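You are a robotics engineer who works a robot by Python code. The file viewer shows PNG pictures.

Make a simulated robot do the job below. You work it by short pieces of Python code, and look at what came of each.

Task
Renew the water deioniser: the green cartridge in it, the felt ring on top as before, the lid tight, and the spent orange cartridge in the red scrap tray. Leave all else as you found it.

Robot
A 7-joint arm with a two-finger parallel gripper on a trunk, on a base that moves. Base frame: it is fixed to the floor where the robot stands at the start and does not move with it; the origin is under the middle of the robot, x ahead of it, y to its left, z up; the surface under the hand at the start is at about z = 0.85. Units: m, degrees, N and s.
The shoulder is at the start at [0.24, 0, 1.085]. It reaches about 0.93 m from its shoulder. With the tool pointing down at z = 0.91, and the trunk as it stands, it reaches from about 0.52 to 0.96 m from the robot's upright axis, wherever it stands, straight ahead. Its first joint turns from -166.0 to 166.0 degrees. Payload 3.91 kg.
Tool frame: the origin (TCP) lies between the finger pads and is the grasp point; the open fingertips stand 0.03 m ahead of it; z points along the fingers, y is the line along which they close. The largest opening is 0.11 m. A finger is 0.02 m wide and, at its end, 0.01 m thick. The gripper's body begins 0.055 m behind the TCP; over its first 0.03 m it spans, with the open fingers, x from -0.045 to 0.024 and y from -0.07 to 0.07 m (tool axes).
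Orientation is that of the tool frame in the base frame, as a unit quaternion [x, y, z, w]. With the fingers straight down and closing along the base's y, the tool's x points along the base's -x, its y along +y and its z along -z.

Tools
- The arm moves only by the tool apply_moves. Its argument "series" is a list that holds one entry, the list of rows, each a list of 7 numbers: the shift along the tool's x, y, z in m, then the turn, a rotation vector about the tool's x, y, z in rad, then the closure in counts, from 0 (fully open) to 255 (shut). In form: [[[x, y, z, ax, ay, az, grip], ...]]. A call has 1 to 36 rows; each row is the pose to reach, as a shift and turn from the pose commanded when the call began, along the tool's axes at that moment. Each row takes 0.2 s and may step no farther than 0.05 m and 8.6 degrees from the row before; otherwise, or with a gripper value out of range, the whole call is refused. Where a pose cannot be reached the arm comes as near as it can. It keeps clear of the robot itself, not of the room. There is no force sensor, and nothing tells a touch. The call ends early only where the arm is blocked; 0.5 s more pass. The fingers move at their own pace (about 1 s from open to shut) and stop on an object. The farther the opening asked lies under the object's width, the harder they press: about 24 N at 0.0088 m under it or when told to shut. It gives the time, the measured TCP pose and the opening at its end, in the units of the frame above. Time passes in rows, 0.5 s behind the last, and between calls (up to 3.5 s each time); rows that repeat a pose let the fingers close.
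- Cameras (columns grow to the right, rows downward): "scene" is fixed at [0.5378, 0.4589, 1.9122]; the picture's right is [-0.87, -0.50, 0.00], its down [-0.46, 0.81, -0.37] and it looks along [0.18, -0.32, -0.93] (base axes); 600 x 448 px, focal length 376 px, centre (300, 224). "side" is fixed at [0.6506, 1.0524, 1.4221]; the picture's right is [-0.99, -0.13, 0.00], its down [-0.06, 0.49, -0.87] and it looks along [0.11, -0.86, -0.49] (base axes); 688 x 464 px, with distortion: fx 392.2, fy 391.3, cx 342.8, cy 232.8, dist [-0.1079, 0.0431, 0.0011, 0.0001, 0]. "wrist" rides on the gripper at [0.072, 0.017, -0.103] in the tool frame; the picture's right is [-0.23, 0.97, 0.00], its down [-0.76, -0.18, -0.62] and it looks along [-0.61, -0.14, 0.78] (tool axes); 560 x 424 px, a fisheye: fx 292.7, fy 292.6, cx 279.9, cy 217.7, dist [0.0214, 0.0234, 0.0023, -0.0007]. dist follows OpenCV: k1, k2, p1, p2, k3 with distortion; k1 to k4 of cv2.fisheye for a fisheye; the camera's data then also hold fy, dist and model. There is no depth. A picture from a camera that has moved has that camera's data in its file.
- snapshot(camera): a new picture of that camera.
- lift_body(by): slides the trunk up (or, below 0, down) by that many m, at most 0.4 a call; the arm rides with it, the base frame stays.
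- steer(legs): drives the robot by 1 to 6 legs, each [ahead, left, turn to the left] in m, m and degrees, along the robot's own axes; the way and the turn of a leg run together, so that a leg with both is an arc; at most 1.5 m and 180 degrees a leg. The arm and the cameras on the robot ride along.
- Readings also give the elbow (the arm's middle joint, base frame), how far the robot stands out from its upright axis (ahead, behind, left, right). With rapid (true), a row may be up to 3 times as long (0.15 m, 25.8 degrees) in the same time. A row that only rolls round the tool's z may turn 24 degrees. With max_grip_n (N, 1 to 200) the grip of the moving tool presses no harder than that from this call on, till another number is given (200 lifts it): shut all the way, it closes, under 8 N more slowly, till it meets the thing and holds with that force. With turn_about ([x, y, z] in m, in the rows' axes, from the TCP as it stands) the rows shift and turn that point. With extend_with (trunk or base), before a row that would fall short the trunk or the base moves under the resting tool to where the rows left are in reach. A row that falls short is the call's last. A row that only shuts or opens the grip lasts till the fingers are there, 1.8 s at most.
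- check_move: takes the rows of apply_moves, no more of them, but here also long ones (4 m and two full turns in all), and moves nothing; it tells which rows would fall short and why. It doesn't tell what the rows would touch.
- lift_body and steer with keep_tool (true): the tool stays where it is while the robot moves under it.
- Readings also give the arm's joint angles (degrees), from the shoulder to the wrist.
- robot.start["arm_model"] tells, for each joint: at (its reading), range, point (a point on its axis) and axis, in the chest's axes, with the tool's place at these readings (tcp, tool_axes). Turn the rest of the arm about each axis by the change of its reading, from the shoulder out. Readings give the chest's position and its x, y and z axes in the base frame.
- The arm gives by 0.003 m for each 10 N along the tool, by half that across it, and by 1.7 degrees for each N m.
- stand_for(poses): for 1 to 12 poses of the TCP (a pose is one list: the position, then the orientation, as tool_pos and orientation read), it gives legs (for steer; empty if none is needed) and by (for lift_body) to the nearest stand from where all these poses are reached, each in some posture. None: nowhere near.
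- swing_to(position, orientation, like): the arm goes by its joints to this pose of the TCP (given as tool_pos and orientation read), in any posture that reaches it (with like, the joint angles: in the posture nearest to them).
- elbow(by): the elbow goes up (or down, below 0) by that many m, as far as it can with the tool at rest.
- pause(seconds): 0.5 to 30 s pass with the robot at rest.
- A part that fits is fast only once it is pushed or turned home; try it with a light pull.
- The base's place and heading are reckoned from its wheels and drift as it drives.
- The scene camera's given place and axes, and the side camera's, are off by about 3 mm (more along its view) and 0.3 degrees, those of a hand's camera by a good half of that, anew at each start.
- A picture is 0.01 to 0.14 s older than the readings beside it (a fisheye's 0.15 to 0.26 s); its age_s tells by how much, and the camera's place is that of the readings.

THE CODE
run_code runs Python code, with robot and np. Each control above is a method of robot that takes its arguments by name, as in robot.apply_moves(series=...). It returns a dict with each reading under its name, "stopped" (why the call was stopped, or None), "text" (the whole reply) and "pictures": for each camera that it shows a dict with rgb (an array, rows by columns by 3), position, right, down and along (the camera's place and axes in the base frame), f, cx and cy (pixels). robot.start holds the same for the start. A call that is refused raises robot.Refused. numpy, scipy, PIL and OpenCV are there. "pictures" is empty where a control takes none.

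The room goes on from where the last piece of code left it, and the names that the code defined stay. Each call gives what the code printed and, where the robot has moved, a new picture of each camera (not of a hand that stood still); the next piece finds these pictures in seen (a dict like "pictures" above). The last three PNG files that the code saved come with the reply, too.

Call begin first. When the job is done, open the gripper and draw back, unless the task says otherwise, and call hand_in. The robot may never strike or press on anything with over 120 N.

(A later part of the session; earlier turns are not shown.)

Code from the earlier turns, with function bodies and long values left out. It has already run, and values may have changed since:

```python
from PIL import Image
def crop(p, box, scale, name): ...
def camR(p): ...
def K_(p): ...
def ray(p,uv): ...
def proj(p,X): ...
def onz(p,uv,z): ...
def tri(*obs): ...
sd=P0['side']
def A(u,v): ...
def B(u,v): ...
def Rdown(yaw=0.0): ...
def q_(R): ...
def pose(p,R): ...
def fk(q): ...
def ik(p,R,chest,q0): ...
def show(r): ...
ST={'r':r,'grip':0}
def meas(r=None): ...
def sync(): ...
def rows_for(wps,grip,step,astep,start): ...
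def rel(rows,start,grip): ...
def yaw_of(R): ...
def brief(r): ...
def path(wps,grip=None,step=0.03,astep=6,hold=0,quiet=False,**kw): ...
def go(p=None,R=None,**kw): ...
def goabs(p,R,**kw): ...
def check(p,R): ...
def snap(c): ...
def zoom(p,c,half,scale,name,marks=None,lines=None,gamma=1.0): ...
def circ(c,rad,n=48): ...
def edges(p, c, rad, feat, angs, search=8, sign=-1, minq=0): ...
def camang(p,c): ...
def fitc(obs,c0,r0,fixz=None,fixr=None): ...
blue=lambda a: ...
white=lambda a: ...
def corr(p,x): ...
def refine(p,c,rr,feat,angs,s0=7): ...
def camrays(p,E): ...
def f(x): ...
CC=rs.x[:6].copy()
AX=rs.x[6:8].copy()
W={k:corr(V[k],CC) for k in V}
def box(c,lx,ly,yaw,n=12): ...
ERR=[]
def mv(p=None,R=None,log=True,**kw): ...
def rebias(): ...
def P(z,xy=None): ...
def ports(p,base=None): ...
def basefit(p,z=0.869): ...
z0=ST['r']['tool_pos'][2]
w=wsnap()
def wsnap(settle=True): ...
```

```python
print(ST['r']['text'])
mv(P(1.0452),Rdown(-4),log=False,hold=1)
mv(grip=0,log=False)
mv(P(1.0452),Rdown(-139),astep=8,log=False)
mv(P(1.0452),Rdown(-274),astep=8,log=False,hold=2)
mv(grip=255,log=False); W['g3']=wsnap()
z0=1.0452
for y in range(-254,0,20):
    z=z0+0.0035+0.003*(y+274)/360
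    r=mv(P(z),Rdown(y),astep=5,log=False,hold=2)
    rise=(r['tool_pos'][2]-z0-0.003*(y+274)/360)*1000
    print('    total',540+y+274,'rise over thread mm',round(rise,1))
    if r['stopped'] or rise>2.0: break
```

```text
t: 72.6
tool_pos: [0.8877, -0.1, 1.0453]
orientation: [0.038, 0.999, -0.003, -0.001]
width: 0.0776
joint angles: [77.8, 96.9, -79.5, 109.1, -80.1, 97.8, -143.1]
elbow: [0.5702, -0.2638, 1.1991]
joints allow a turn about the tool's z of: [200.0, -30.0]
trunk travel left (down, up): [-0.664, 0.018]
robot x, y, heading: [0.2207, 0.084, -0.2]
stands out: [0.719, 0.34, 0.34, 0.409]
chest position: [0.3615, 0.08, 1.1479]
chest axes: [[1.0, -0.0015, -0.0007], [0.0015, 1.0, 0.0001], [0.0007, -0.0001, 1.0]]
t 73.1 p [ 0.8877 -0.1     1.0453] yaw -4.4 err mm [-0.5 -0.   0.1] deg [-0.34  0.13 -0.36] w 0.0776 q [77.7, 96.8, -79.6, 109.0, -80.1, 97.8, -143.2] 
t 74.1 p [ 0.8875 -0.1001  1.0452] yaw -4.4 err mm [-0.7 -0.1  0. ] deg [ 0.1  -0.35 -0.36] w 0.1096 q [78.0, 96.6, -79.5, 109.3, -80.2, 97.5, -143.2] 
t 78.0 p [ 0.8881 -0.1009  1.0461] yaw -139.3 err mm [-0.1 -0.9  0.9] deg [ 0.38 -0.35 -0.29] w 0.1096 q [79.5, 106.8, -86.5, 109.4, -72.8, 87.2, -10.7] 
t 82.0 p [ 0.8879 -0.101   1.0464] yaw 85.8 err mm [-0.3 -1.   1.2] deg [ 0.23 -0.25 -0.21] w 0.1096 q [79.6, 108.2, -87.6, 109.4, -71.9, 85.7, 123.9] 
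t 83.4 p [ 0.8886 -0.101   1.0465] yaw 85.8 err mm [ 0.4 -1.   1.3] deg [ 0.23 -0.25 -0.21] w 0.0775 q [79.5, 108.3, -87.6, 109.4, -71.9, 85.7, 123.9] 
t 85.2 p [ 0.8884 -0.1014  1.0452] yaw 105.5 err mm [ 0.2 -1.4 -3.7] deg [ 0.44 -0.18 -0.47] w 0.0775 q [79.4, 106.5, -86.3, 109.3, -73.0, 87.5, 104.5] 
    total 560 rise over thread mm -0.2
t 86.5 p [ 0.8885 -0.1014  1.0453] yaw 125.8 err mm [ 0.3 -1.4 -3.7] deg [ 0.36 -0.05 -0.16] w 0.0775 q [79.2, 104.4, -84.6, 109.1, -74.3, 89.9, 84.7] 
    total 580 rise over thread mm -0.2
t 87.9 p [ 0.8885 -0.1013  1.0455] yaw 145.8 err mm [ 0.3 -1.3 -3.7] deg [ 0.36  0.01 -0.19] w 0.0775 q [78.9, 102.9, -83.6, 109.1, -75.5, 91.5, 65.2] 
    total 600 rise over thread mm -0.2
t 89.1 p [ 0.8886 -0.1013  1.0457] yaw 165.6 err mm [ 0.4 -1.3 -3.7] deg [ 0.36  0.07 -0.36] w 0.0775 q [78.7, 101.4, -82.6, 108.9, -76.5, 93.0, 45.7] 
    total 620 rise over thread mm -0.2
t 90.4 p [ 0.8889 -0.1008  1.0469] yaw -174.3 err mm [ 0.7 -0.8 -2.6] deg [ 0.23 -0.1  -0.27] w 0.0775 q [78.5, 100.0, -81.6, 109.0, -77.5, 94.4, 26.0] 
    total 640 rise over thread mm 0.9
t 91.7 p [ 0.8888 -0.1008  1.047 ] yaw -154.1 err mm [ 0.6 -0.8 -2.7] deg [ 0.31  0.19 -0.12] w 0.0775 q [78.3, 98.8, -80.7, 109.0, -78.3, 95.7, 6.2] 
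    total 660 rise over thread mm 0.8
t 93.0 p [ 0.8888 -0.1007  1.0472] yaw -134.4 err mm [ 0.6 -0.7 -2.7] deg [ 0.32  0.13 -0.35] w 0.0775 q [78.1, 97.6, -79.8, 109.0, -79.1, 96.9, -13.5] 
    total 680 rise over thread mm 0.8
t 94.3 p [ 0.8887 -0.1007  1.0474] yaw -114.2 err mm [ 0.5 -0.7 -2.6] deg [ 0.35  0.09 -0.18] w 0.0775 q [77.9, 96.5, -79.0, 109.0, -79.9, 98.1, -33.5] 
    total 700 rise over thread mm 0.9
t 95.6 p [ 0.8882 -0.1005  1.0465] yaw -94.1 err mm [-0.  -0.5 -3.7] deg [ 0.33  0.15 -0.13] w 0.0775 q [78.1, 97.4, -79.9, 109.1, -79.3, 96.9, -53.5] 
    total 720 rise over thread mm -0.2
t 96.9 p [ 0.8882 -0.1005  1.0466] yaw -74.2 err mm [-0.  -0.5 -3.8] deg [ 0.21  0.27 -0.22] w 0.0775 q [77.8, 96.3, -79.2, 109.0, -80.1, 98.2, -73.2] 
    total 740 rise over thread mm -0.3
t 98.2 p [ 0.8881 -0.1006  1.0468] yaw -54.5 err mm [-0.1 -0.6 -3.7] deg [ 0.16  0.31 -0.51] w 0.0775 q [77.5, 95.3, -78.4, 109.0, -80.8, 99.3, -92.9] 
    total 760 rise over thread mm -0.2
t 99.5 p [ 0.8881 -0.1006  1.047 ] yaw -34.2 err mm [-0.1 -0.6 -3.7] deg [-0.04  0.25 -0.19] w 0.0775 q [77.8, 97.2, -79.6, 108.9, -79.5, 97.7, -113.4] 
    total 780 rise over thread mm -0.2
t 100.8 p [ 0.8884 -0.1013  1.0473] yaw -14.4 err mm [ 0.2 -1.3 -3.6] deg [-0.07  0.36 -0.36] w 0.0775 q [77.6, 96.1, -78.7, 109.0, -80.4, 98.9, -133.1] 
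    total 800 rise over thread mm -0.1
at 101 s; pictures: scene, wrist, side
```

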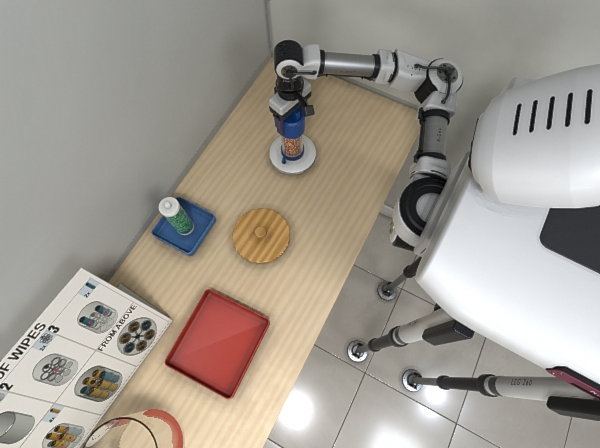

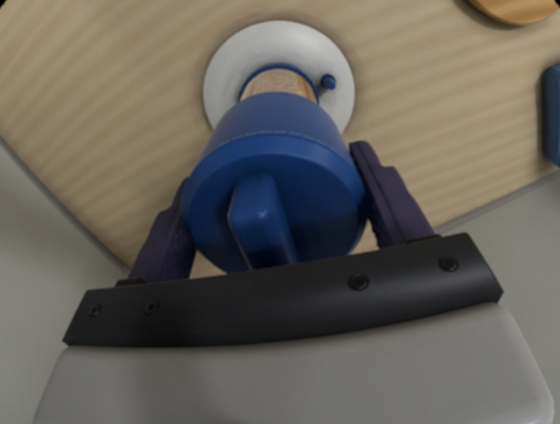

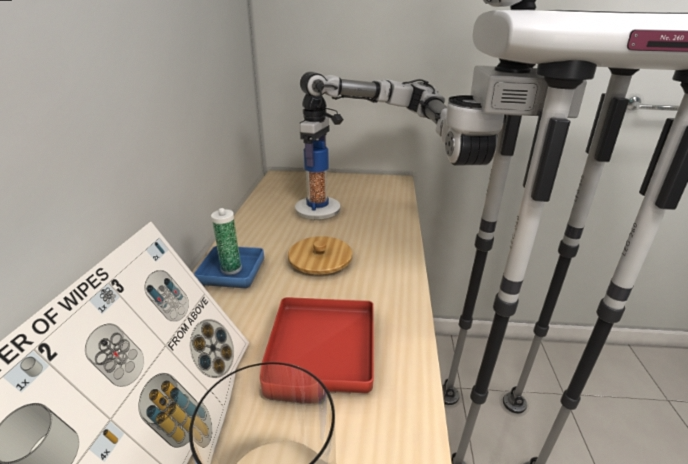

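```python
mv(P(1.0475+0.001),Rdown(-4),log=False,hold=2)
w=wsnap(); print(basefit(w))
mv(P(1.0474),Rdown(-4),log=False,hold=1)
mv(grip=0,log=False)
mv(P(1.0474),Rdown(-139),astep=8,log=False)
mv(P(1.0474),Rdown(-274),astep=8,log=False,hold=2)
mv(grip=255,log=False); W['g4']=wsnap(); print(ports(W['g4']),basefit(W['g4']))
z0=1.0474
for y in range(-254,0,20):
    z=z0+0.0035+0.003*(y+274)/360
    r=mv(P(z),Rdown(y),astep=5,log=False,hold=2)
    rise=(r['tool_pos'][2]-z0-0.003*(y+274)/360)*1000
    print('    total',810+y+274,'rise over thread mm',round(rise,1))
    if r['stopped'] or rise>2.0: break
```

```text
t 101.7 p [ 0.8884 -0.1013  1.0474] yaw -4.2 err mm [ 0.2 -1.3 -1.1] deg [-0.1   0.35 -0.24] w 0.0775 q [77.4, 95.6, -78.4, 109.0, -80.9, 99.4, -143.0] 
(array([ 0.887 , -0.1005,  0.869 ,  0.0746]), 0.019217392861925475)
t 102.7 p [ 0.8884 -0.1013  1.0474] yaw -4.1 err mm [ 0.2 -1.3  0. ] deg [-0.11  0.23 -0.13] w 0.0775 q [77.4, 95.6, -78.4, 108.9, -80.9, 99.4, -143.1] 
t 103.7 p [ 0.888  -0.101   1.0474] yaw -4.1 err mm [-0.2 -1.   0. ] deg [ 0.11 -0.23 -0.13] w 0.1095 q [77.7, 95.4, -78.3, 109.3, -81.0, 99.0, -143.1] 
t 107.5 p [ 0.8871 -0.1002  1.0487] yaw -139.5 err mm [-1.1 -0.2  1.3] deg [ 0.16 -0.43 -0.5 ] w 0.1095 q [79.5, 105.0, -84.9, 109.5, -74.2, 89.1, -9.8] 
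t 111.3 p [ 0.8874 -0.1002  1.0489] yaw 85.6 err mm [-0.8 -0.2  1.5] deg [ 0.47 -0.34 -0.37] w 0.1095 q [79.7, 109.2, -88.0, 109.3, -70.9, 85.0, 123.5] 
t 112.7 p [ 0.8895 -0.0997  1.0486] yaw 85.7 err mm [1.3 0.3 1.2] deg [ 0.55 -0.42 -0.3 ] w 0.0777 q [79.6, 109.2, -88.0, 109.2, -70.9, 85.0, 123.5] 
[(array([ 0.8845, -0.15  ,  0.89  ]), -94.3)] (array([ 0.8877, -0.0999,  0.869 ,  0.0745]), 0.09517236342589108)
t 114.5 p [ 0.8894 -0.0996  1.0488] yaw 105.4 err mm [ 1.2  0.4 -2.3] deg [ 0.6  -0.16 -0.56] w 0.0777 q [79.5, 107.4, -86.6, 109.2, -72.1, 86.9, 104.2] 
    total 830 rise over thread mm 1.2
t 115.8 p [ 0.8894 -0.0997  1.049 ] yaw 125.3 err mm [ 1.2  0.3 -2.2] deg [ 0.61 -0.06 -0.67] w 0.0777 q [79.2, 105.2, -84.8, 109.0, -73.5, 89.5, 84.9] 
    total 850 rise over thread mm 1.3
t 117.1 p [ 0.8879 -0.101   1.0488] yaw 145.7 err mm [-0.3 -1.  -2.6] deg [ 0.54  0.19 -0.33] w 0.0777 q [78.9, 103.6, -83.7, 108.9, -74.6, 91.3, 65.2] 
    total 870 rise over thread mm 0.9
t 118.4 p [ 0.8878 -0.1011  1.0489] yaw 165.7 err mm [-0.4 -1.1 -2.7] deg [ 0.36  0.07 -0.25] w 0.0777 q [78.8, 102.1, -82.6, 109.0, -75.9, 92.7, 45.5] 
    total 890 rise over thread mm 0.8
t 119.7 p [ 0.8878 -0.1012  1.0491] yaw -174.5 err mm [-0.4 -1.2 -2.6] deg [ 0.33  0.25 -0.5 ] w 0.0777 q [78.5, 100.7, -81.6, 108.9, -76.9, 94.3, 26.0] 
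    total 910 rise over thread mm 0.9
t 121.0 p [ 0.8879 -0.1012  1.0493] yaw -154.5 err mm [-0.3 -1.2 -2.6] deg [ 0.2   0.16 -0.46] w 0.0777 q [78.3, 99.4, -80.7, 108.9, -77.8, 95.7, 6.3] 
    total 930 rise over thread mm 0.9
t 122.3 p [ 0.8879 -0.1017  1.0502] yaw -134.5 err mm [-0.3 -1.7 -1.9] deg [ 0.12  0.3  -0.46] w 0.0777 q [78.0, 98.2, -79.8, 108.9, -78.7, 97.0, -13.4] 
    total 950 rise over thread mm 1.6
t 123.6 p [ 0.888  -0.1017  1.0503] yaw -114.3 err mm [-0.2 -1.7 -1.9] deg [ 0.07  0.32 -0.34] w 0.0777 q [77.8, 97.0, -79.0, 108.8, -79.6, 98.2, -33.3] 
    total 970 rise over thread mm 1.6
t 124.9 p [ 0.888  -0.1017  1.0505] yaw -94.5 err mm [-0.2 -1.7 -1.9] deg [ 0.01  0.16 -0.46] w 0.0777 q [78.0, 97.8, -79.9, 109.0, -79.2, 97.1, -53.3] 
    total 990 rise over thread mm 1.6
t 126.2 p [ 0.8881 -0.1017  1.0507] yaw -74.3 err mm [-0.1 -1.7 -1.9] deg [-0.11  0.23 -0.31] w 0.0777 q [77.7, 96.7, -79.1, 109.1, -80.1, 98.2, -73.2] 
    total 1010 rise over thread mm 1.6
t 127.5 p [ 0.8881 -0.1012  1.05  ] yaw -54.4 err mm [-0.1 -1.2 -2.7] deg [-0.2   0.1  -0.36] w 0.0777 q [77.5, 95.7, -78.3, 109.1, -80.9, 99.3, -92.9] 
    total 1030 rise over thread mm 0.8
t 128.8 p [ 0.8882 -0.1011  1.0502] yaw -34.2 err mm [-0.  -1.1 -2.7] deg [-0.33  0.1  -0.19] w 0.0777 q [77.9, 97.5, -79.4, 109.1, -79.6, 97.5, -113.2] 
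    total 1050 rise over thread mm 0.8
t 130.1 p [ 0.8882 -0.1011  1.0504] yaw -14.0 err mm [-0.  -1.1 -2.7] deg [-0.34  0.04 -0.01] w 0.0777 q [77.7, 96.2, -78.6, 109.1, -80.5, 98.7, -133.2] 
    total 1070 rise over thread mm 0.8
at 130 s; pictures: scene, wrist, side
```

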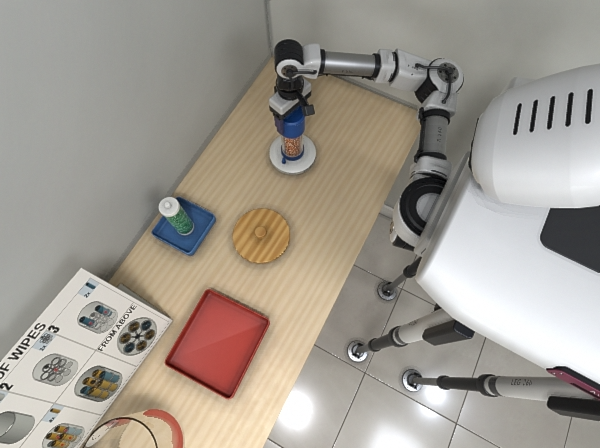

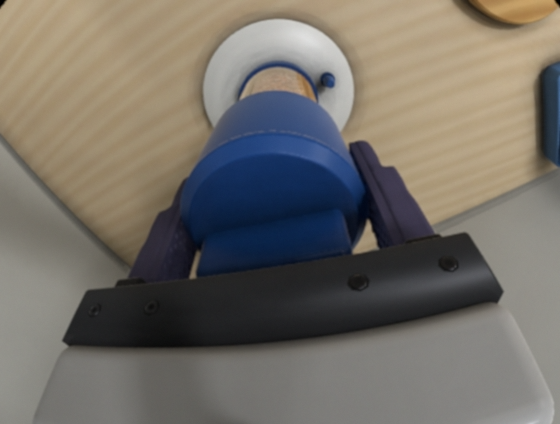

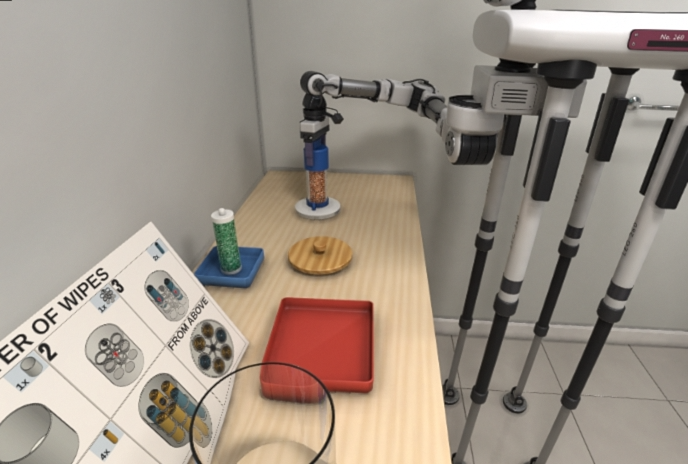

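```python
mv(P(1.0532),Rdown(-4),log=False,hold=2)
for z in [1.0545,1.056]:
    mv(P(z),Rdown(-4),log=False,hold=2)
w=wsnap(); print(basefit(w))
sdn=snap('side')
Image.fromarray(np.hstack([zoom(p_,(317,175),(40,55),7,None) for p_ in (sd,sdn)])).save('a.png')
```

```text
t 131.4 p [ 0.8884 -0.1008  1.053 ] yaw -4.5 err mm [ 0.2 -0.8 -0.2] deg [ 0.45 -0.25 -0.47] w 0.0777 q [77.8, 95.6, -77.6, 109.0, -80.3, 99.3, -143.0] 
t 132.1 p [ 0.8886 -0.0998  1.0554] yaw -4.6 err mm [0.4 0.2 0.9] deg [ 0.45 -0.25 -0.59] w 0.0777 q [77.8, 95.7, -77.5, 108.9, -80.1, 99.4, -143.0] 
t 132.8 p [ 0.8887 -0.1002  1.0581] yaw -4.6 err mm [ 0.5 -0.2  2.1] deg [ 0.45 -0.25 -0.59] w 0.0777 q [77.7, 95.8, -77.4, 108.8, -80.0, 99.5, -143.0] 
(array([ 0.8882, -0.1003,  0.869 ,  0.0745]), 0.014899181010580298)
at 133 s; pictures: scene, wrist, side, a.png
```

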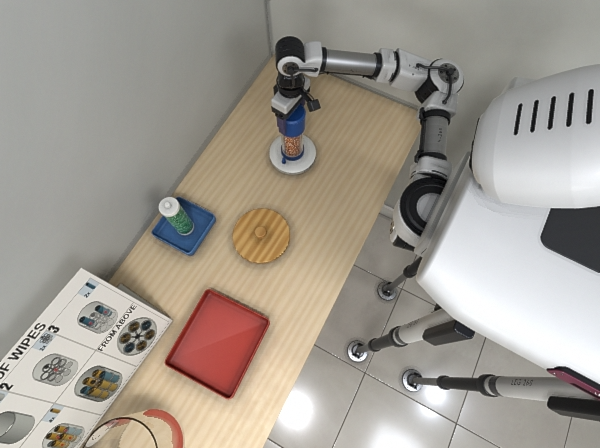

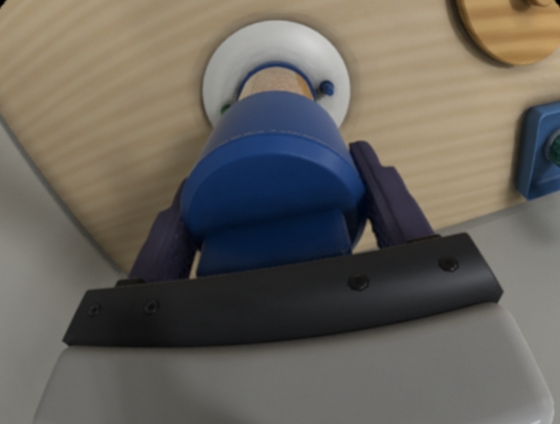

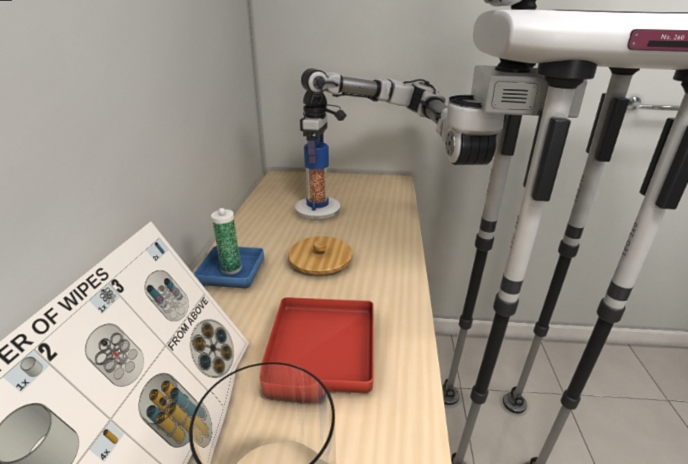

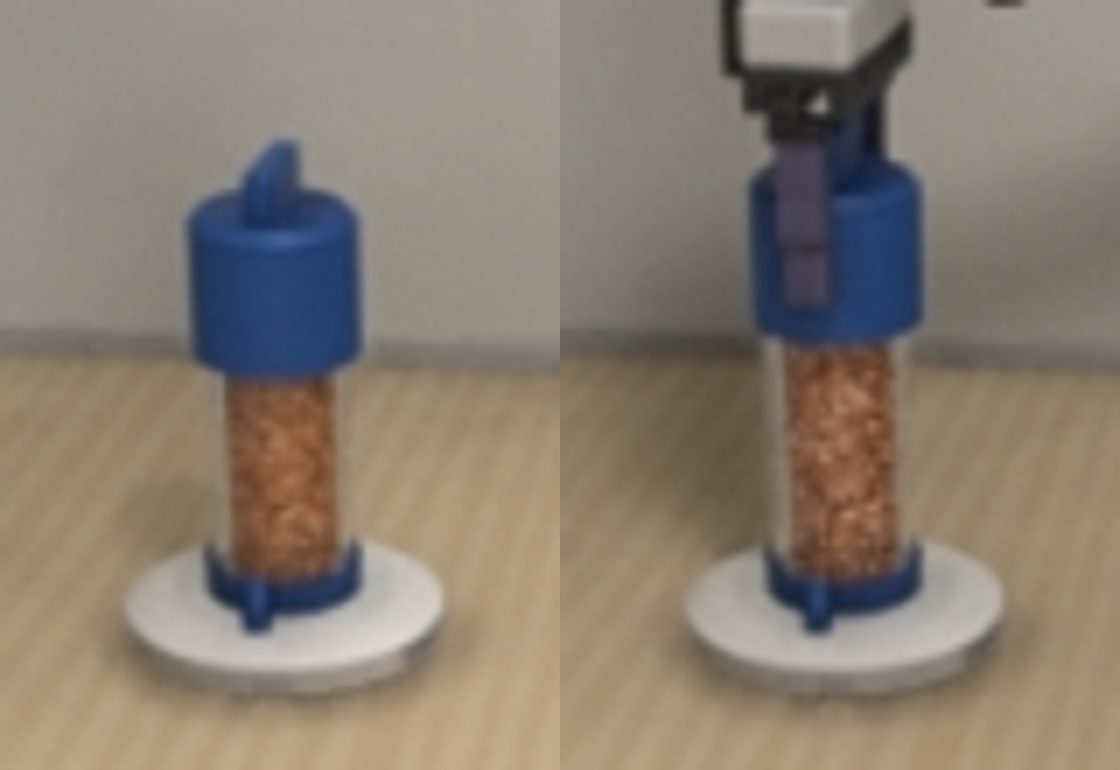

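```python
ERR.clear()
for z in [1.075,1.10,1.135]:
    mv(P(z),Rdown(-4),step=0.004,hold=2)
W['lidup']=wsnap()
sdn=snap('side'); scn=snap('scene')
Image.fromarray(np.hstack([zoom(sdn,(317,165),(40,60),7,None),zoom(scn,(291,120),(40,60),7,None)])).save('a.png')
```

```text
t 134.8 p [ 0.8878 -0.1002  1.0761] yaw -4.6 err mm [-0.4 -0.2  1.1] deg [ 0.45 -0.25 -0.59] w 0.0777 q [77.9, 99.6, -77.0, 107.5, -76.4, 98.9, -143.7] 
t 136.7 p [ 0.8867 -0.1014  1.1009] yaw -4.6 err mm [-1.5 -1.4  0.9] deg [ 0.45 -0.25 -0.59] w 0.0777 q [77.6, 101.3, -74.7, 106.0, -74.3, 100.8, -144.1] 
t 139.0 p [ 0.8886 -0.1     1.1362] yaw -4.6 err mm [ 0.4 -0.   1.2] deg [ 0.45 -0.25 -0.59] w 0.0777 q [76.9, 103.9, -71.8, 103.2, -71.4, 103.5, -144.7]
at 140 s; pictures: scene, wrist, side, a.png
```

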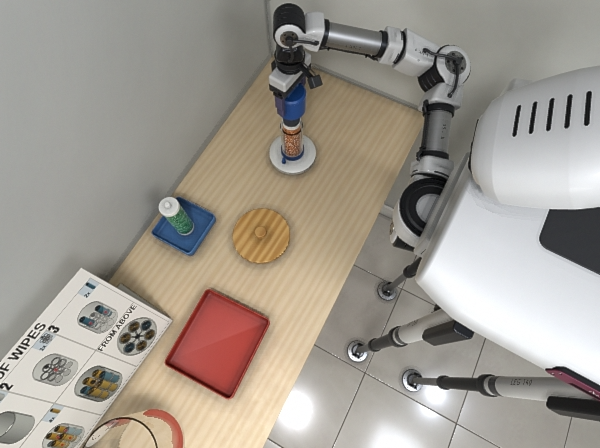

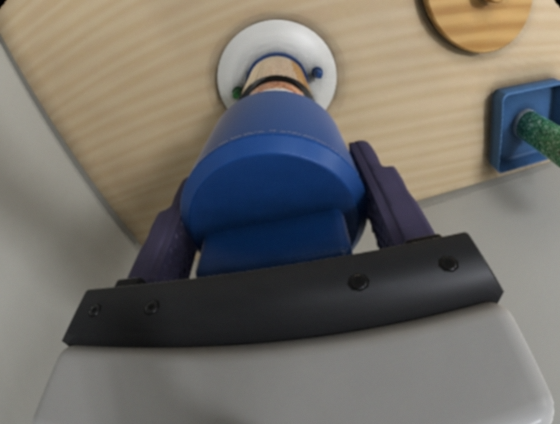

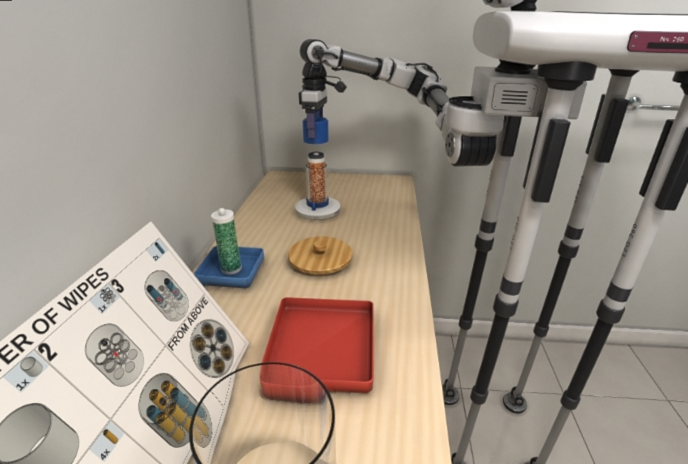

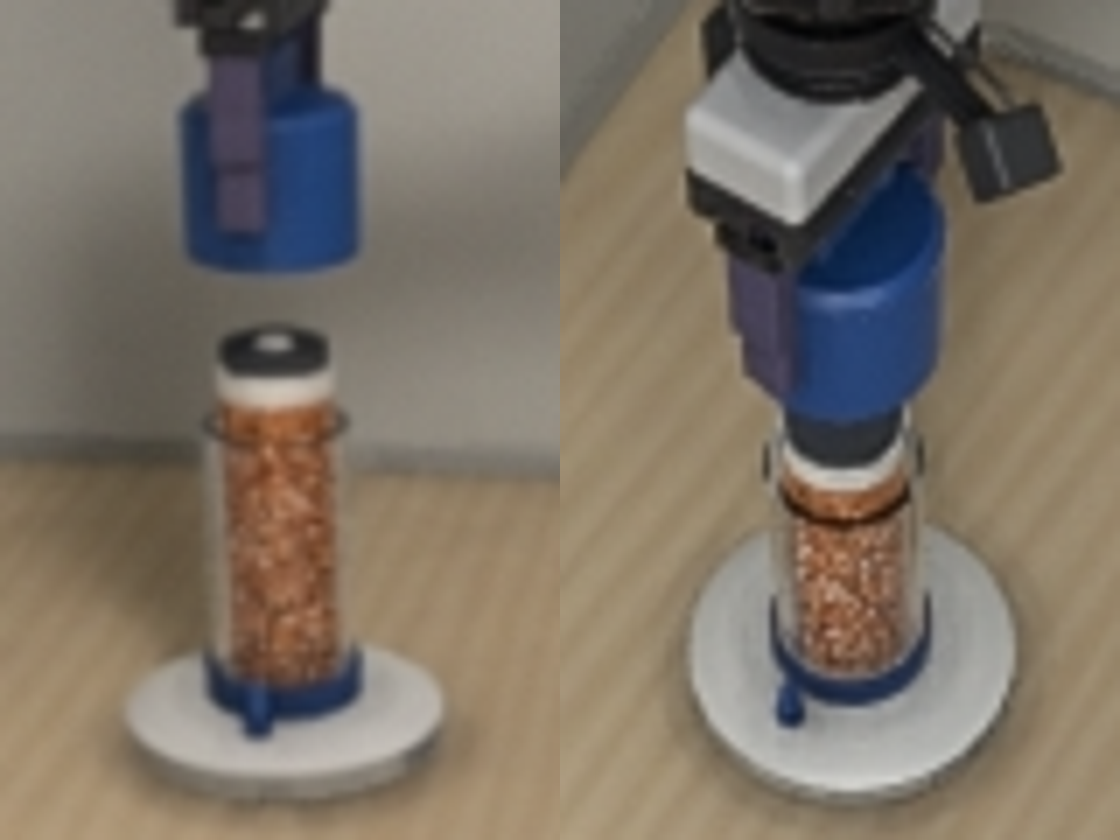

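```python
for k in ['b','a','pre']:
    p=W[k]; c=P(0.99)
    for it in range(3):
        E=edges(p,c,0.0385,blue,camang(p,c)+np.r_[-35:36:5],search=8 if it==0 else 3)
        zs=[]
        for uv in E:
            o,d=ray(p,uv); a=d[0]**2+d[1]**2; b=2*(o[:2]-AX)@d[:2]; cc=(o[:2]-AX)@(o[:2]-AX)-0.0385**2
            t=(-b-np.sqrt(max(b*b-4*a*cc,0)))/(2*a); zs.append(o[2]+t*d[2])
        c=P(np.median(zs))
    print(k,c,np.std(zs))
for p_,y in [((0.78,-0.25,0.90),-30),((0.78,-0.25,1.13),-30)]:
    check(p_,Rdown(y))
    q,e=ik(np.array(p_),Rdown(y),np.array(ST['r']['chest position']),np.array(ST['r']['joint angles'])); print(q.round(0),e,fk(q)[2][3]+ST['r']['chest position'])
# table height from wood grain is hard; use foot's bottom edge in side/wrist
zoom(W['b'],(310,160),(70,40),8,'a.png',gamma=0.7,lines=[circ(P(0.869),0.0747,90),circ(P(0.85),0.0747,90)])
```

```text
b [ 0.8882 -0.1     0.9927] 0.00029974273061996153
a [ 0.8882 -0.1     0.9943] 0.00032848312910760706
pre [ 0.8882 -0.1     0.9956] 0.0025710309584541942
every row is in reach
[ 102.   88.  -95.  112.  -94.   86. -140.] 0.00032760840349242183 [ 0.4205 -0.2805  1.1303]
every row is in reach
[ 100.  101.  -70.  105.  -73.  106. -141.] 0.00011724505050304659 [ 0.435  -0.2726  1.2289]
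a.png origin 240 120 scale 8
at 140 s; pictures: scene, wrist, side, a.png
```

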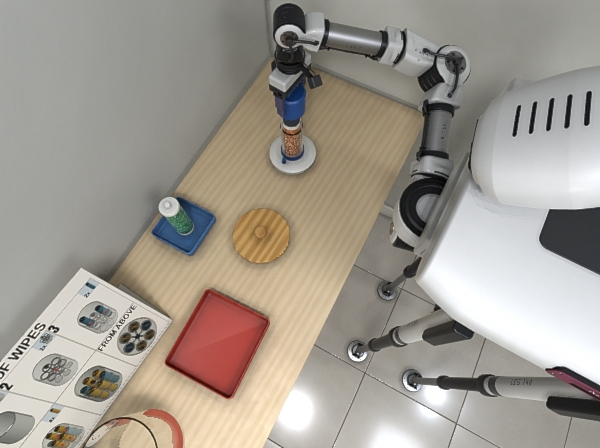

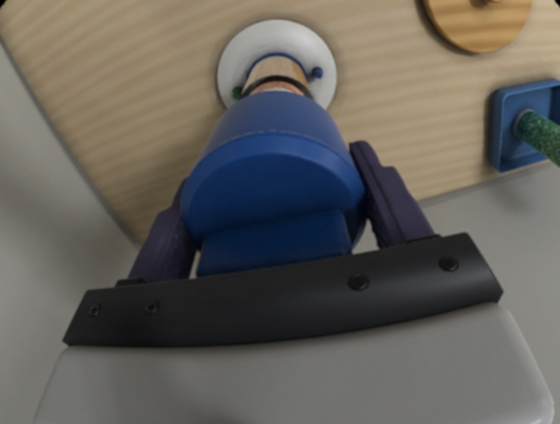

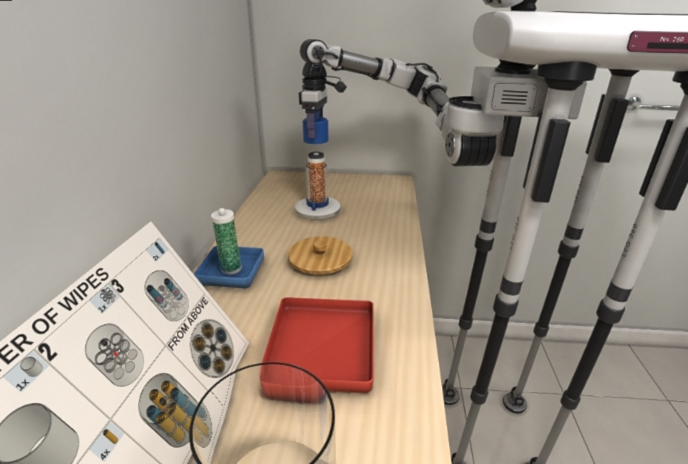

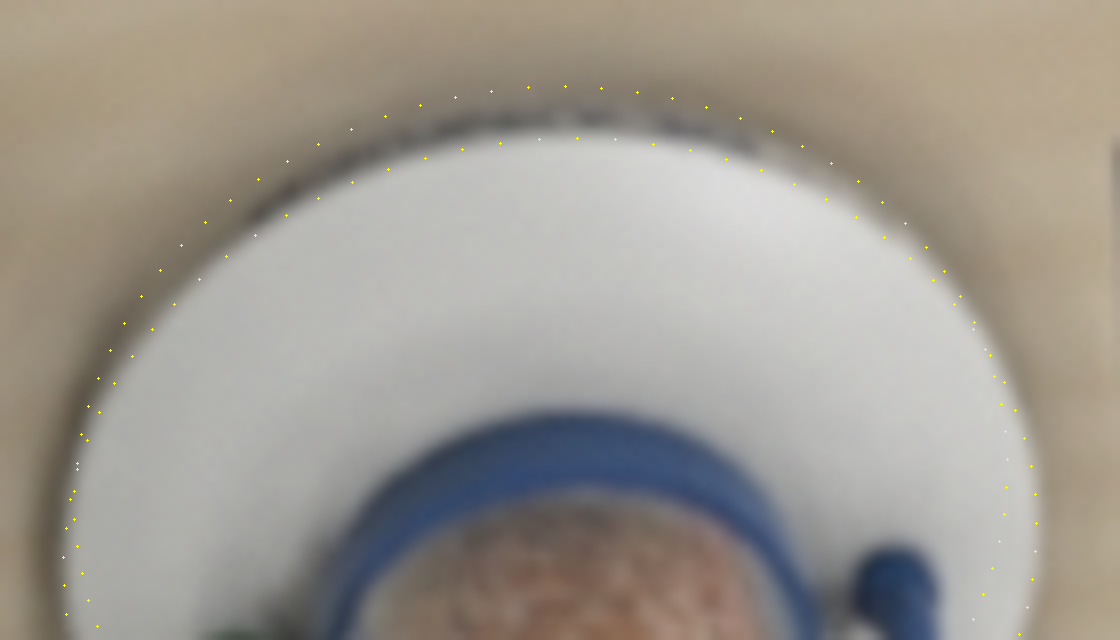

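```python
LXY=np.array([0.78,-0.25])
mv(P(1.135,LXY),Rdown(-34),step=0.02,hold=1)
mv(P(1.0,LXY),Rdown(-34),step=0.025,hold=1)
mv(P(0.92,LXY),Rdown(-34),step=0.015,hold=2)
print(np.array(ERR)[:,:3].mean(0)*1000, np.degrees(np.array(ERR)[:,3:].mean(0)))
for z in [0.91,0.906,0.903,0.900,0.897,0.894,0.891]:
    r=mv(P(z,LXY),Rdown(-34),step=0.002,hold=2,log=False)
    if r['tool_pos'][2]-z>0.0032: break
```

```text
t 142.0 p [ 0.7786 -0.2506  1.1349] yaw -34.1 err mm [-1.4 -0.6 -0.1] deg [ 0.3  -0.21 -0.08] w 0.0777 q [101.2, 105.0, -72.9, 104.7, -70.5, 101.8, -138.1] 
t 143.9 p [ 0.78   -0.2507  1.0013] yaw -34.1 err mm [ 0.  -0.7  1.3] deg [ 0.3  -0.21 -0.08] w 0.0777 q [102.5, 95.2, -85.3, 112.0, -83.1, 92.1, -136.2] 
t 145.6 p [ 0.7797 -0.2504  0.9198] yaw -34.1 err mm [-0.3 -0.4 -0.2] deg [ 0.3  -0.21 -0.08] w 0.0777 q [102.2, 89.9, -93.8, 112.6, -91.4, 86.2, -135.7] 
[-0.5542 -0.5579  0.7   ] [ 0.3727 -0.2276 -0.3324]
t 147.1 p [ 0.7781 -0.2498  0.9098] yaw -34.1 err mm [-1.9  0.2 -0.2] deg [ 0.3  -0.21 -0.08] w 0.0777 q [102.2, 89.2, -94.9, 112.4, -92.3, 85.6, -135.7] 
t 148.0 p [ 0.7782 -0.2496  0.9063] yaw -34.1 err mm [-1.8  0.4  0.3] deg [ 0.3  -0.21 -0.08] w 0.0777 q [102.1, 89.0, -95.3, 112.4, -92.7, 85.2, -135.7] 
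t 148.9 p [ 0.7788 -0.2496  0.9039] yaw -34.1 err mm [-1.2  0.4  0.9] deg [ 0.3  -0.21 -0.08] w 0.0777 q [102.1, 88.8, -95.6, 112.3, -93.0, 85.0, -135.7] 
t 149.8 p [ 0.7797 -0.2504  0.901 ] yaw -34.0 err mm [-0.3 -0.4  1. ] deg [ 0.19 -0.18  0.03] w 0.0777 q [102.0, 88.7, -95.9, 112.3, -93.3, 84.9, -135.7] 
t 150.7 p [ 0.7798 -0.2502  0.9007] yaw -34.0 err mm [-0.2 -0.2  3.7] deg [-0.03 -0.11  0.03] w 0.0777 q [101.9, 88.8, -96.0, 112.3, -93.5, 84.9, -135.5]
at 151 s; pictures: scene, wrist, side
```

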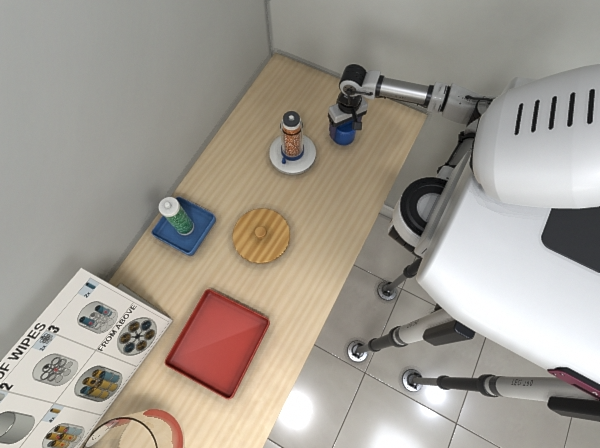

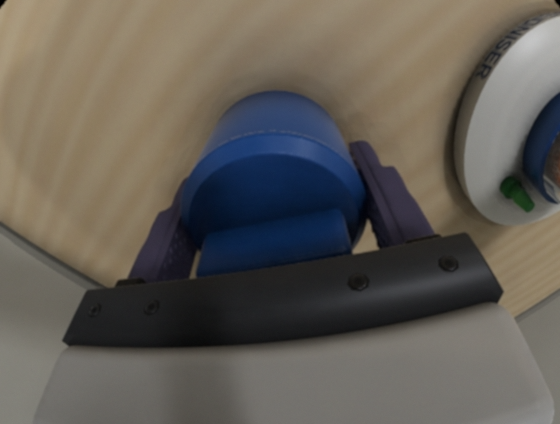

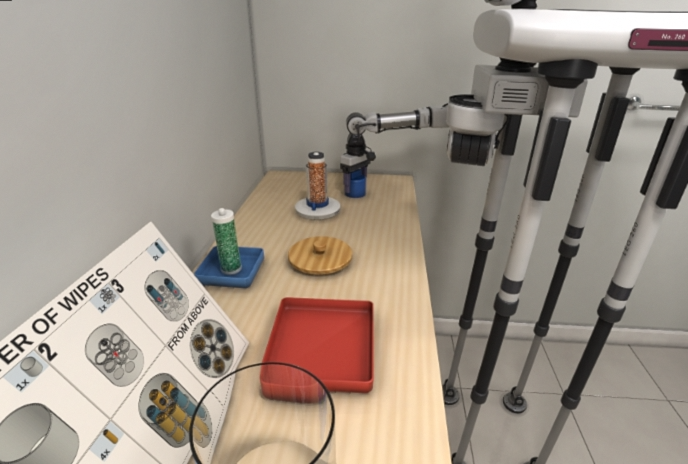

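```python
mv(P(0.8995,LXY),Rdown(-34),hold=1,log=False); W['lidset']=wsnap()
mv(grip=0,log=False)
mv(P(0.97,LXY),Rdown(-34),step=0.015,hold=1); W['lidt1']=wsnap()
mv(P(1.12,LXY),Rdown(-34),step=0.03)
mv(np.array([0.81,-0.10,1.11]),Rdown(0),step=0.03,hold=2); W['r0']=wsnap()
mv(np.array([0.85,-0.10,1.09]),Rdown(0),step=0.02,hold=2); W['r1']=wsnap()
Image.fromarray(np.hstack([zoom(W[k],proj(W[k],P(1.03))[0],70,5,None,gamma=0.7) for k in ['r0','r1']])).save('a.png')
```

```text
t 151.2 p [ 0.7797 -0.2504  0.9009] yaw -34.0 err mm [-0.3 -0.4  1.4] deg [ 0.08 -0.14  0.03] w 0.0777 q [102.0, 88.7, -95.9, 112.3, -93.3, 84.9, -135.6] 
t 152.5 p [ 0.7787 -0.2499  0.9002] yaw -34.4 err mm [-1.3  0.1  0.7] deg [ 0.08 -0.14 -0.44] w 0.1093 q [102.0, 88.7, -96.0, 112.3, -93.5, 84.8, -135.1] 
t 153.9 p [ 0.7793 -0.2506  0.9711] yaw -34.4 err mm [-0.7 -0.6  1.1] deg [ 0.19 -0.18 -0.44] w 0.1093 q [102.3, 93.9, -88.9, 112.5, -85.9, 89.4, -135.3] 
t 155.9 p [ 0.7785 -0.2504  1.1197] yaw -34.4 err mm [-1.5 -0.4 -0.3] deg [ 0.19 -0.18 -0.44] w 0.1093 q [101.4, 104.3, -74.4, 106.0, -71.6, 100.3, -137.4] 
t 157.6 p [ 0.8096 -0.1012  1.1109] yaw -0.3 err mm [-0.4 -1.2  0.9] deg [ 0.34  0.   -0.34] w 0.1093 q [89.4, 103.0, -70.8, 119.0, -68.9, 99.6, -146.1] 
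t 159.2 p [ 0.8496 -0.1014  1.0902] yaw -0.5 err mm [-0.4 -1.4  0.2] deg [ 0.34 -0.11 -0.46] w 0.1093 q [84.0, 103.2, -75.5, 113.6, -71.8, 97.4, -147.1]
at 160 s; pictures: scene, wrist, side, a.png
```

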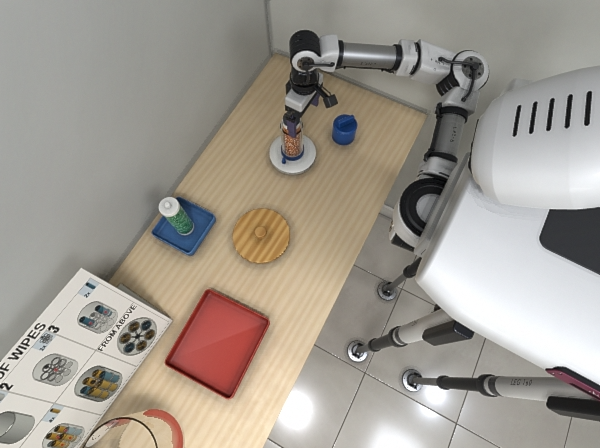

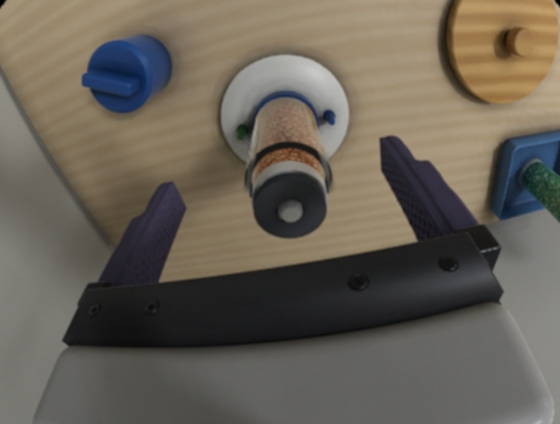

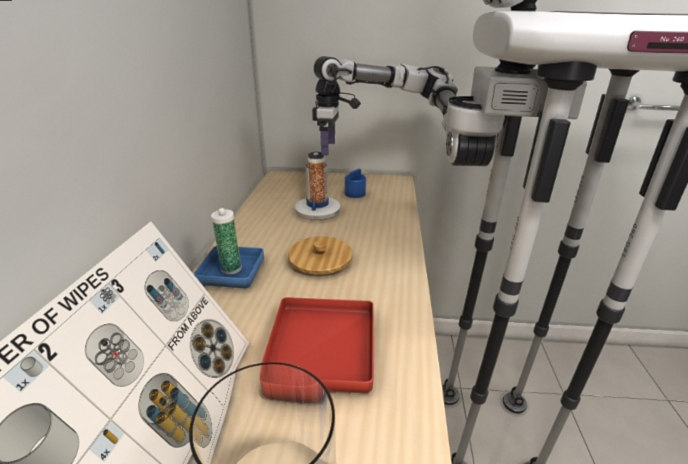

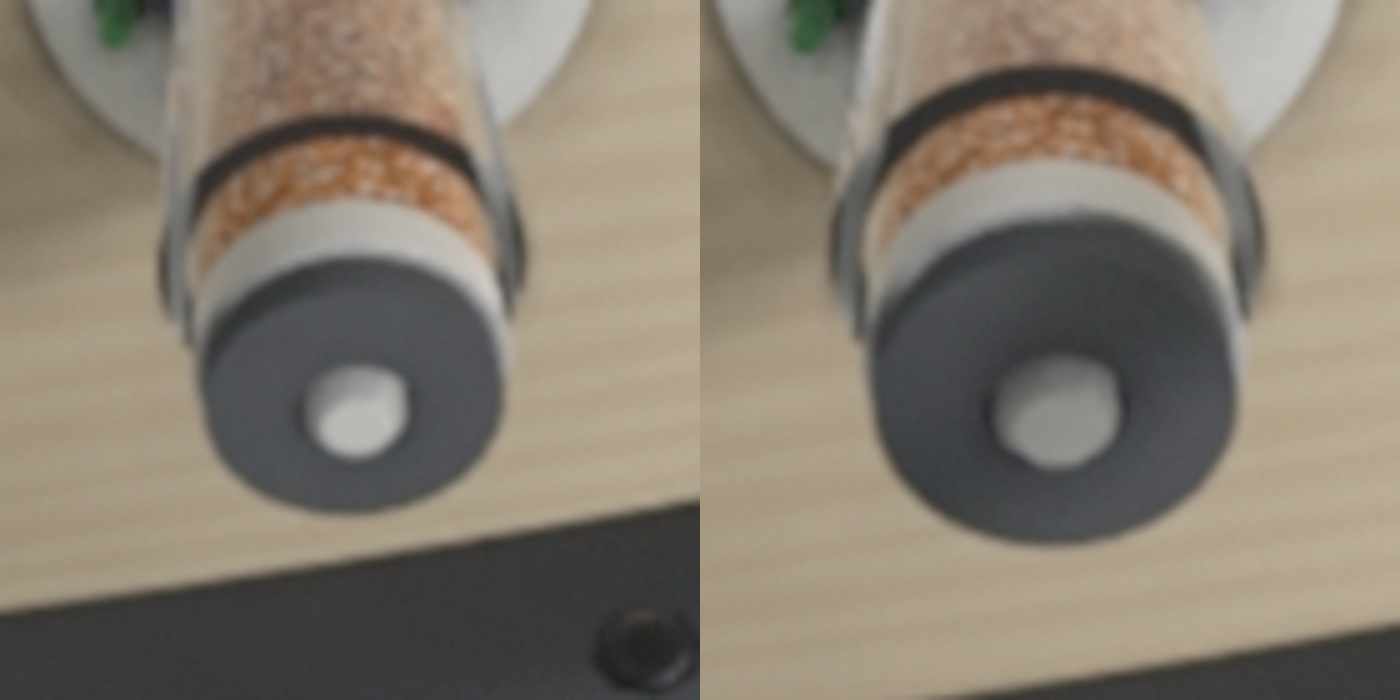

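```python
rebias()
def viewpose(xy,z,yaw,back):
    R=Rdown(yaw); return np.r_[xy,z]+R[:,0]*back, R
for y in [-90,-180,-270]:
    p_,R_=viewpose(AX,1.09,y,0.04)
    mv(p_,R_,astep=8,hold=2); W['r%d'%y]=wsnap()
RK=['r1','r-90','r-180','r-270']
ims=[zoom(W[k],proj(W[k],P(1.03))[0],60,5,None,gamma=0.7) for k in RK]
Image.fromarray(np.vstack([np.hstack(ims[:2]),np.hstack(ims[2:])])).save('a.png')
```

```text
bias [-0.6325 -0.6947  0.61  ] [ 0.3295 -0.1833 -0.368 ] 10
t 162.5 p [ 0.8875 -0.0598  1.09  ] yaw -89.9 err mm [-0.7  0.2  0. ] deg [-0.08  0.24  0.08] w 0.1093 q [75.8, 108.7, -80.8, 109.5, -69.2, 92.2, -54.7] 
t 165.9 p [ 0.9286 -0.0993  1.0894] yaw -179.8 err mm [ 0.4  0.7 -0.6] deg [ 0.11 -0.    0.23] w 0.1093 q [73.2, 111.0, -86.1, 99.0, -68.6, 90.3, 26.4] 
t 169.3 p [ 0.8888 -0.1391  1.0897] yaw 90.2 err mm [ 0.6  0.9 -0.3] deg [ 0.08 -0.08  0.16] w 0.1093 q [81.9, 110.5, -84.2, 103.5, -68.9, 90.4, 112.6]
at 170 s; pictures: scene, wrist, side, a.png
```

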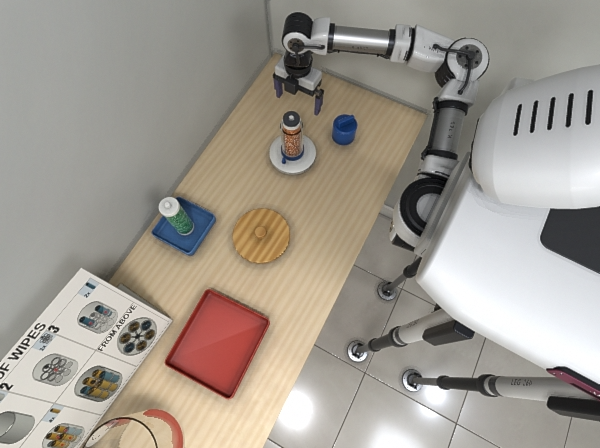

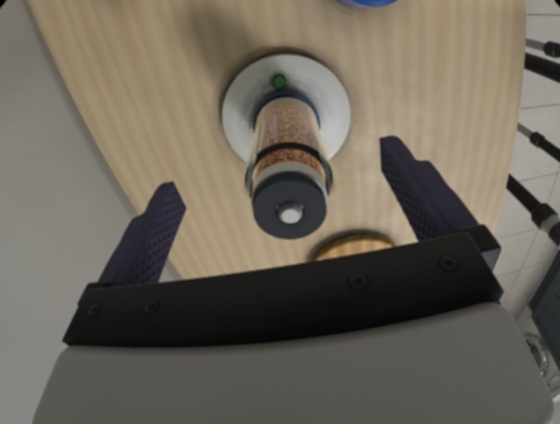

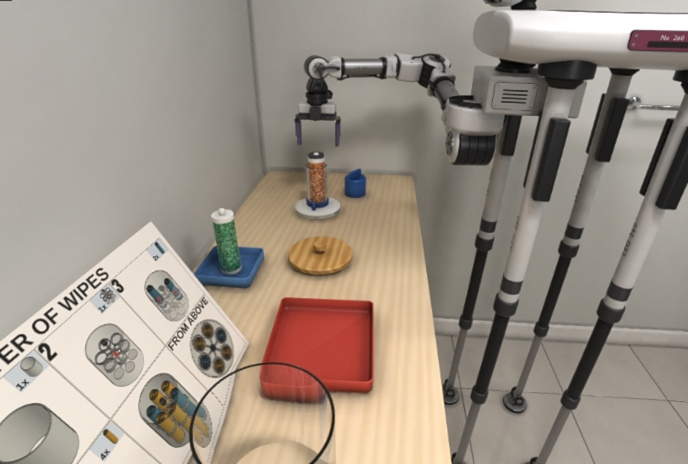

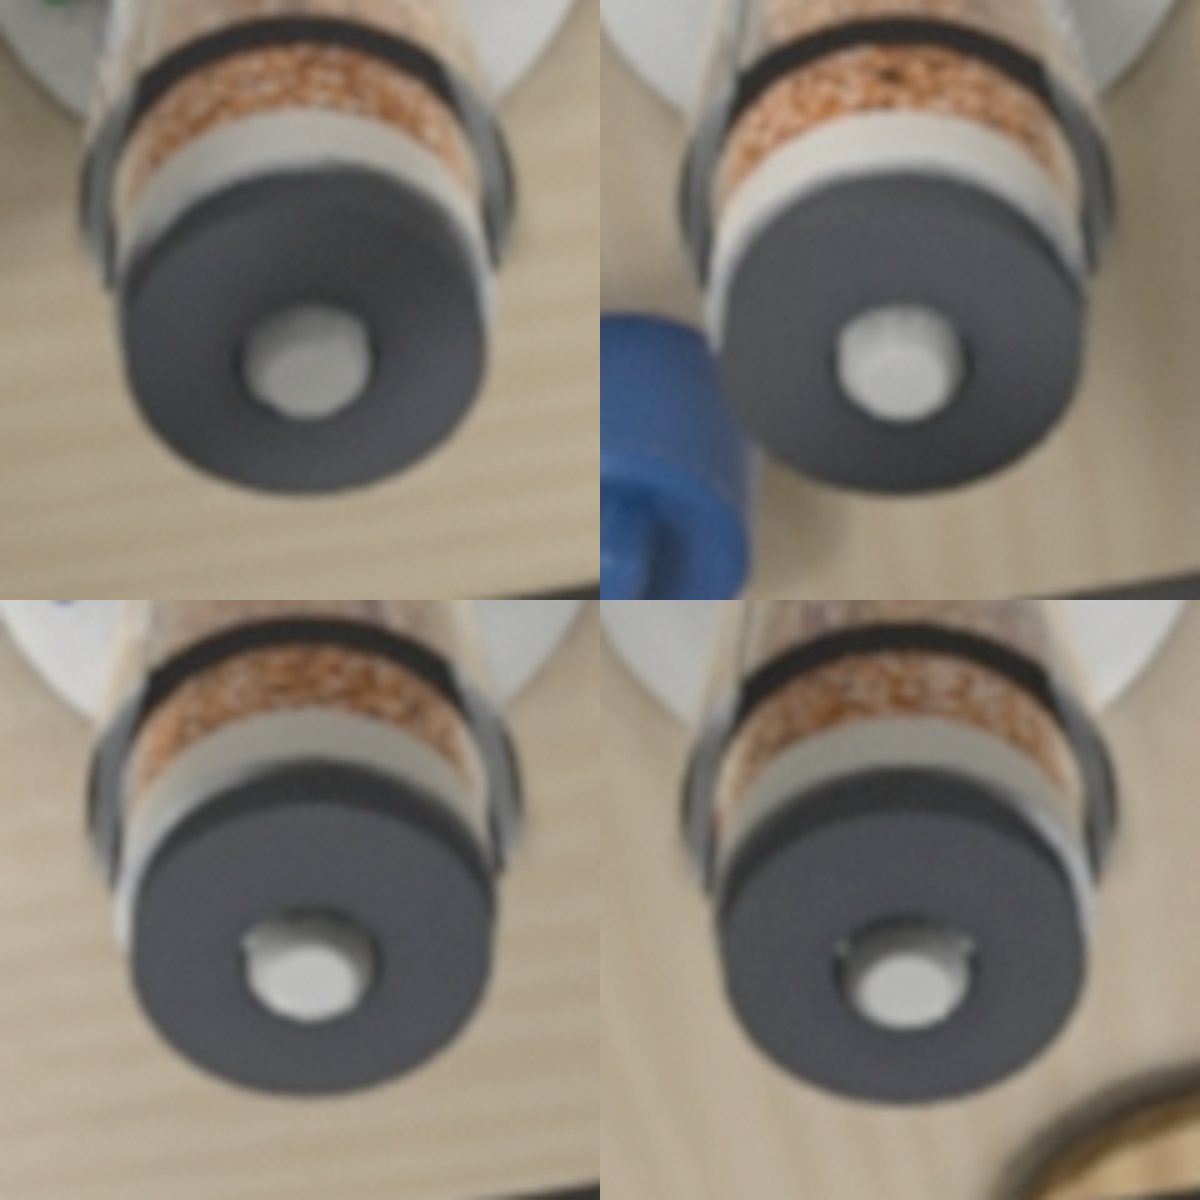

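```python
lum=lambda a:a.mean(-1)
dark=lambda a:-a[...,0]
def multifit(keys,c,rr,feat,angs,s0=5,sign=-1,**kw):
    c=np.array(c,float)
    for it in range(3):
        obs=[(W[k],edges(W[k],c,rr,feat,camang(W[k],c)+angs,search=s0 if it==0 else 2.5,sign=sign)) for k in keys]
        x,e=fitc(obs,c,rr,**kw); c,rr=x[:3],x[3]
    return x,round(e,3),obs
x,e,obs=multifit(RK+['r0'],P(1.04),0.025,dark,np.r_[85:276:5]); print('ring top',x,e); RT=x
for k,o in zip(RK+['r0'],obs): print('  ',k,fitc([o],x[:3],x[3],fixz=x[2]))
x,e,obs=multifit(RK+['r0'],np.r_[RT[:2],RT[2]-0.008],RT[3],dark,np.r_[-60:61:5],fixr=RT[3]); print('ring bottom',x,e); RB=x
x,e,obs=multifit(RK+['r0'],np.r_[RT[:2],RT[2]+0.005],0.006,lum,np.r_[90:271:10],s0=4); print('nipple top',x,e); NT=x
sat=lambda a:a[...,2]-a[...,0]
x,e,obs=multifit(RK+['r0'],P(RT[2]-0.02),0.026,sat,np.r_[-60:61:5],fixr=0.026); print('cap bottom',x,e); CB=x
x,e,obs=multifit(RK+['r0'],P(RT[2]-0.04),0.0325,dark,np.r_[-40:41:5,70:95:4,-94:-69:4],s0=3); print('rim outer',x,e); RO=x
Ls=[circ(v[:3],v[3],60) for v in (RT,RB,NT,CB,RO)]
ims=[zoom(W[k],proj(W[k],P(1.03))[0],60,5,None,gamma=0.7,lines=Ls) for k in RK]
Image.fromarray(np.vstack([np.hstack(ims[:2]),np.hstack(ims[2:])])).save('a.png')
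```

```text
ring top [ 0.8881 -0.1001  1.044   0.0235] 0.346
   r1 (array([ 0.8874, -0.1   ,  1.044 ,  0.0236]), 0.031869973428539505)
   r-90 (array([ 0.8876, -0.0995,  1.044 ,  0.0237]), 0.03861719804125474)
   r-180 (array([ 0.8884, -0.1003,  1.044 ,  0.0235]), 0.037249609665002126)
   r-270 (array([ 0.8884, -0.0996,  1.044 ,  0.0236]), 0.038578344080542754)
   r0 (array([ 0.8882, -0.1008,  1.044 ,  0.0237]), 0.06357473091334748)
ring bottom [ 0.8888 -0.1008  1.0333  0.0235] 0.428
nipple top [ 0.8878 -0.0997  1.0468  0.0067] 0.321
cap bottom [ 0.888  -0.0998  1.0229  0.026 ] 0.361
rim outer [ 0.888  -0.1001  1.0079  0.0329] 0.297
at 170 s; pictures: a.png
```

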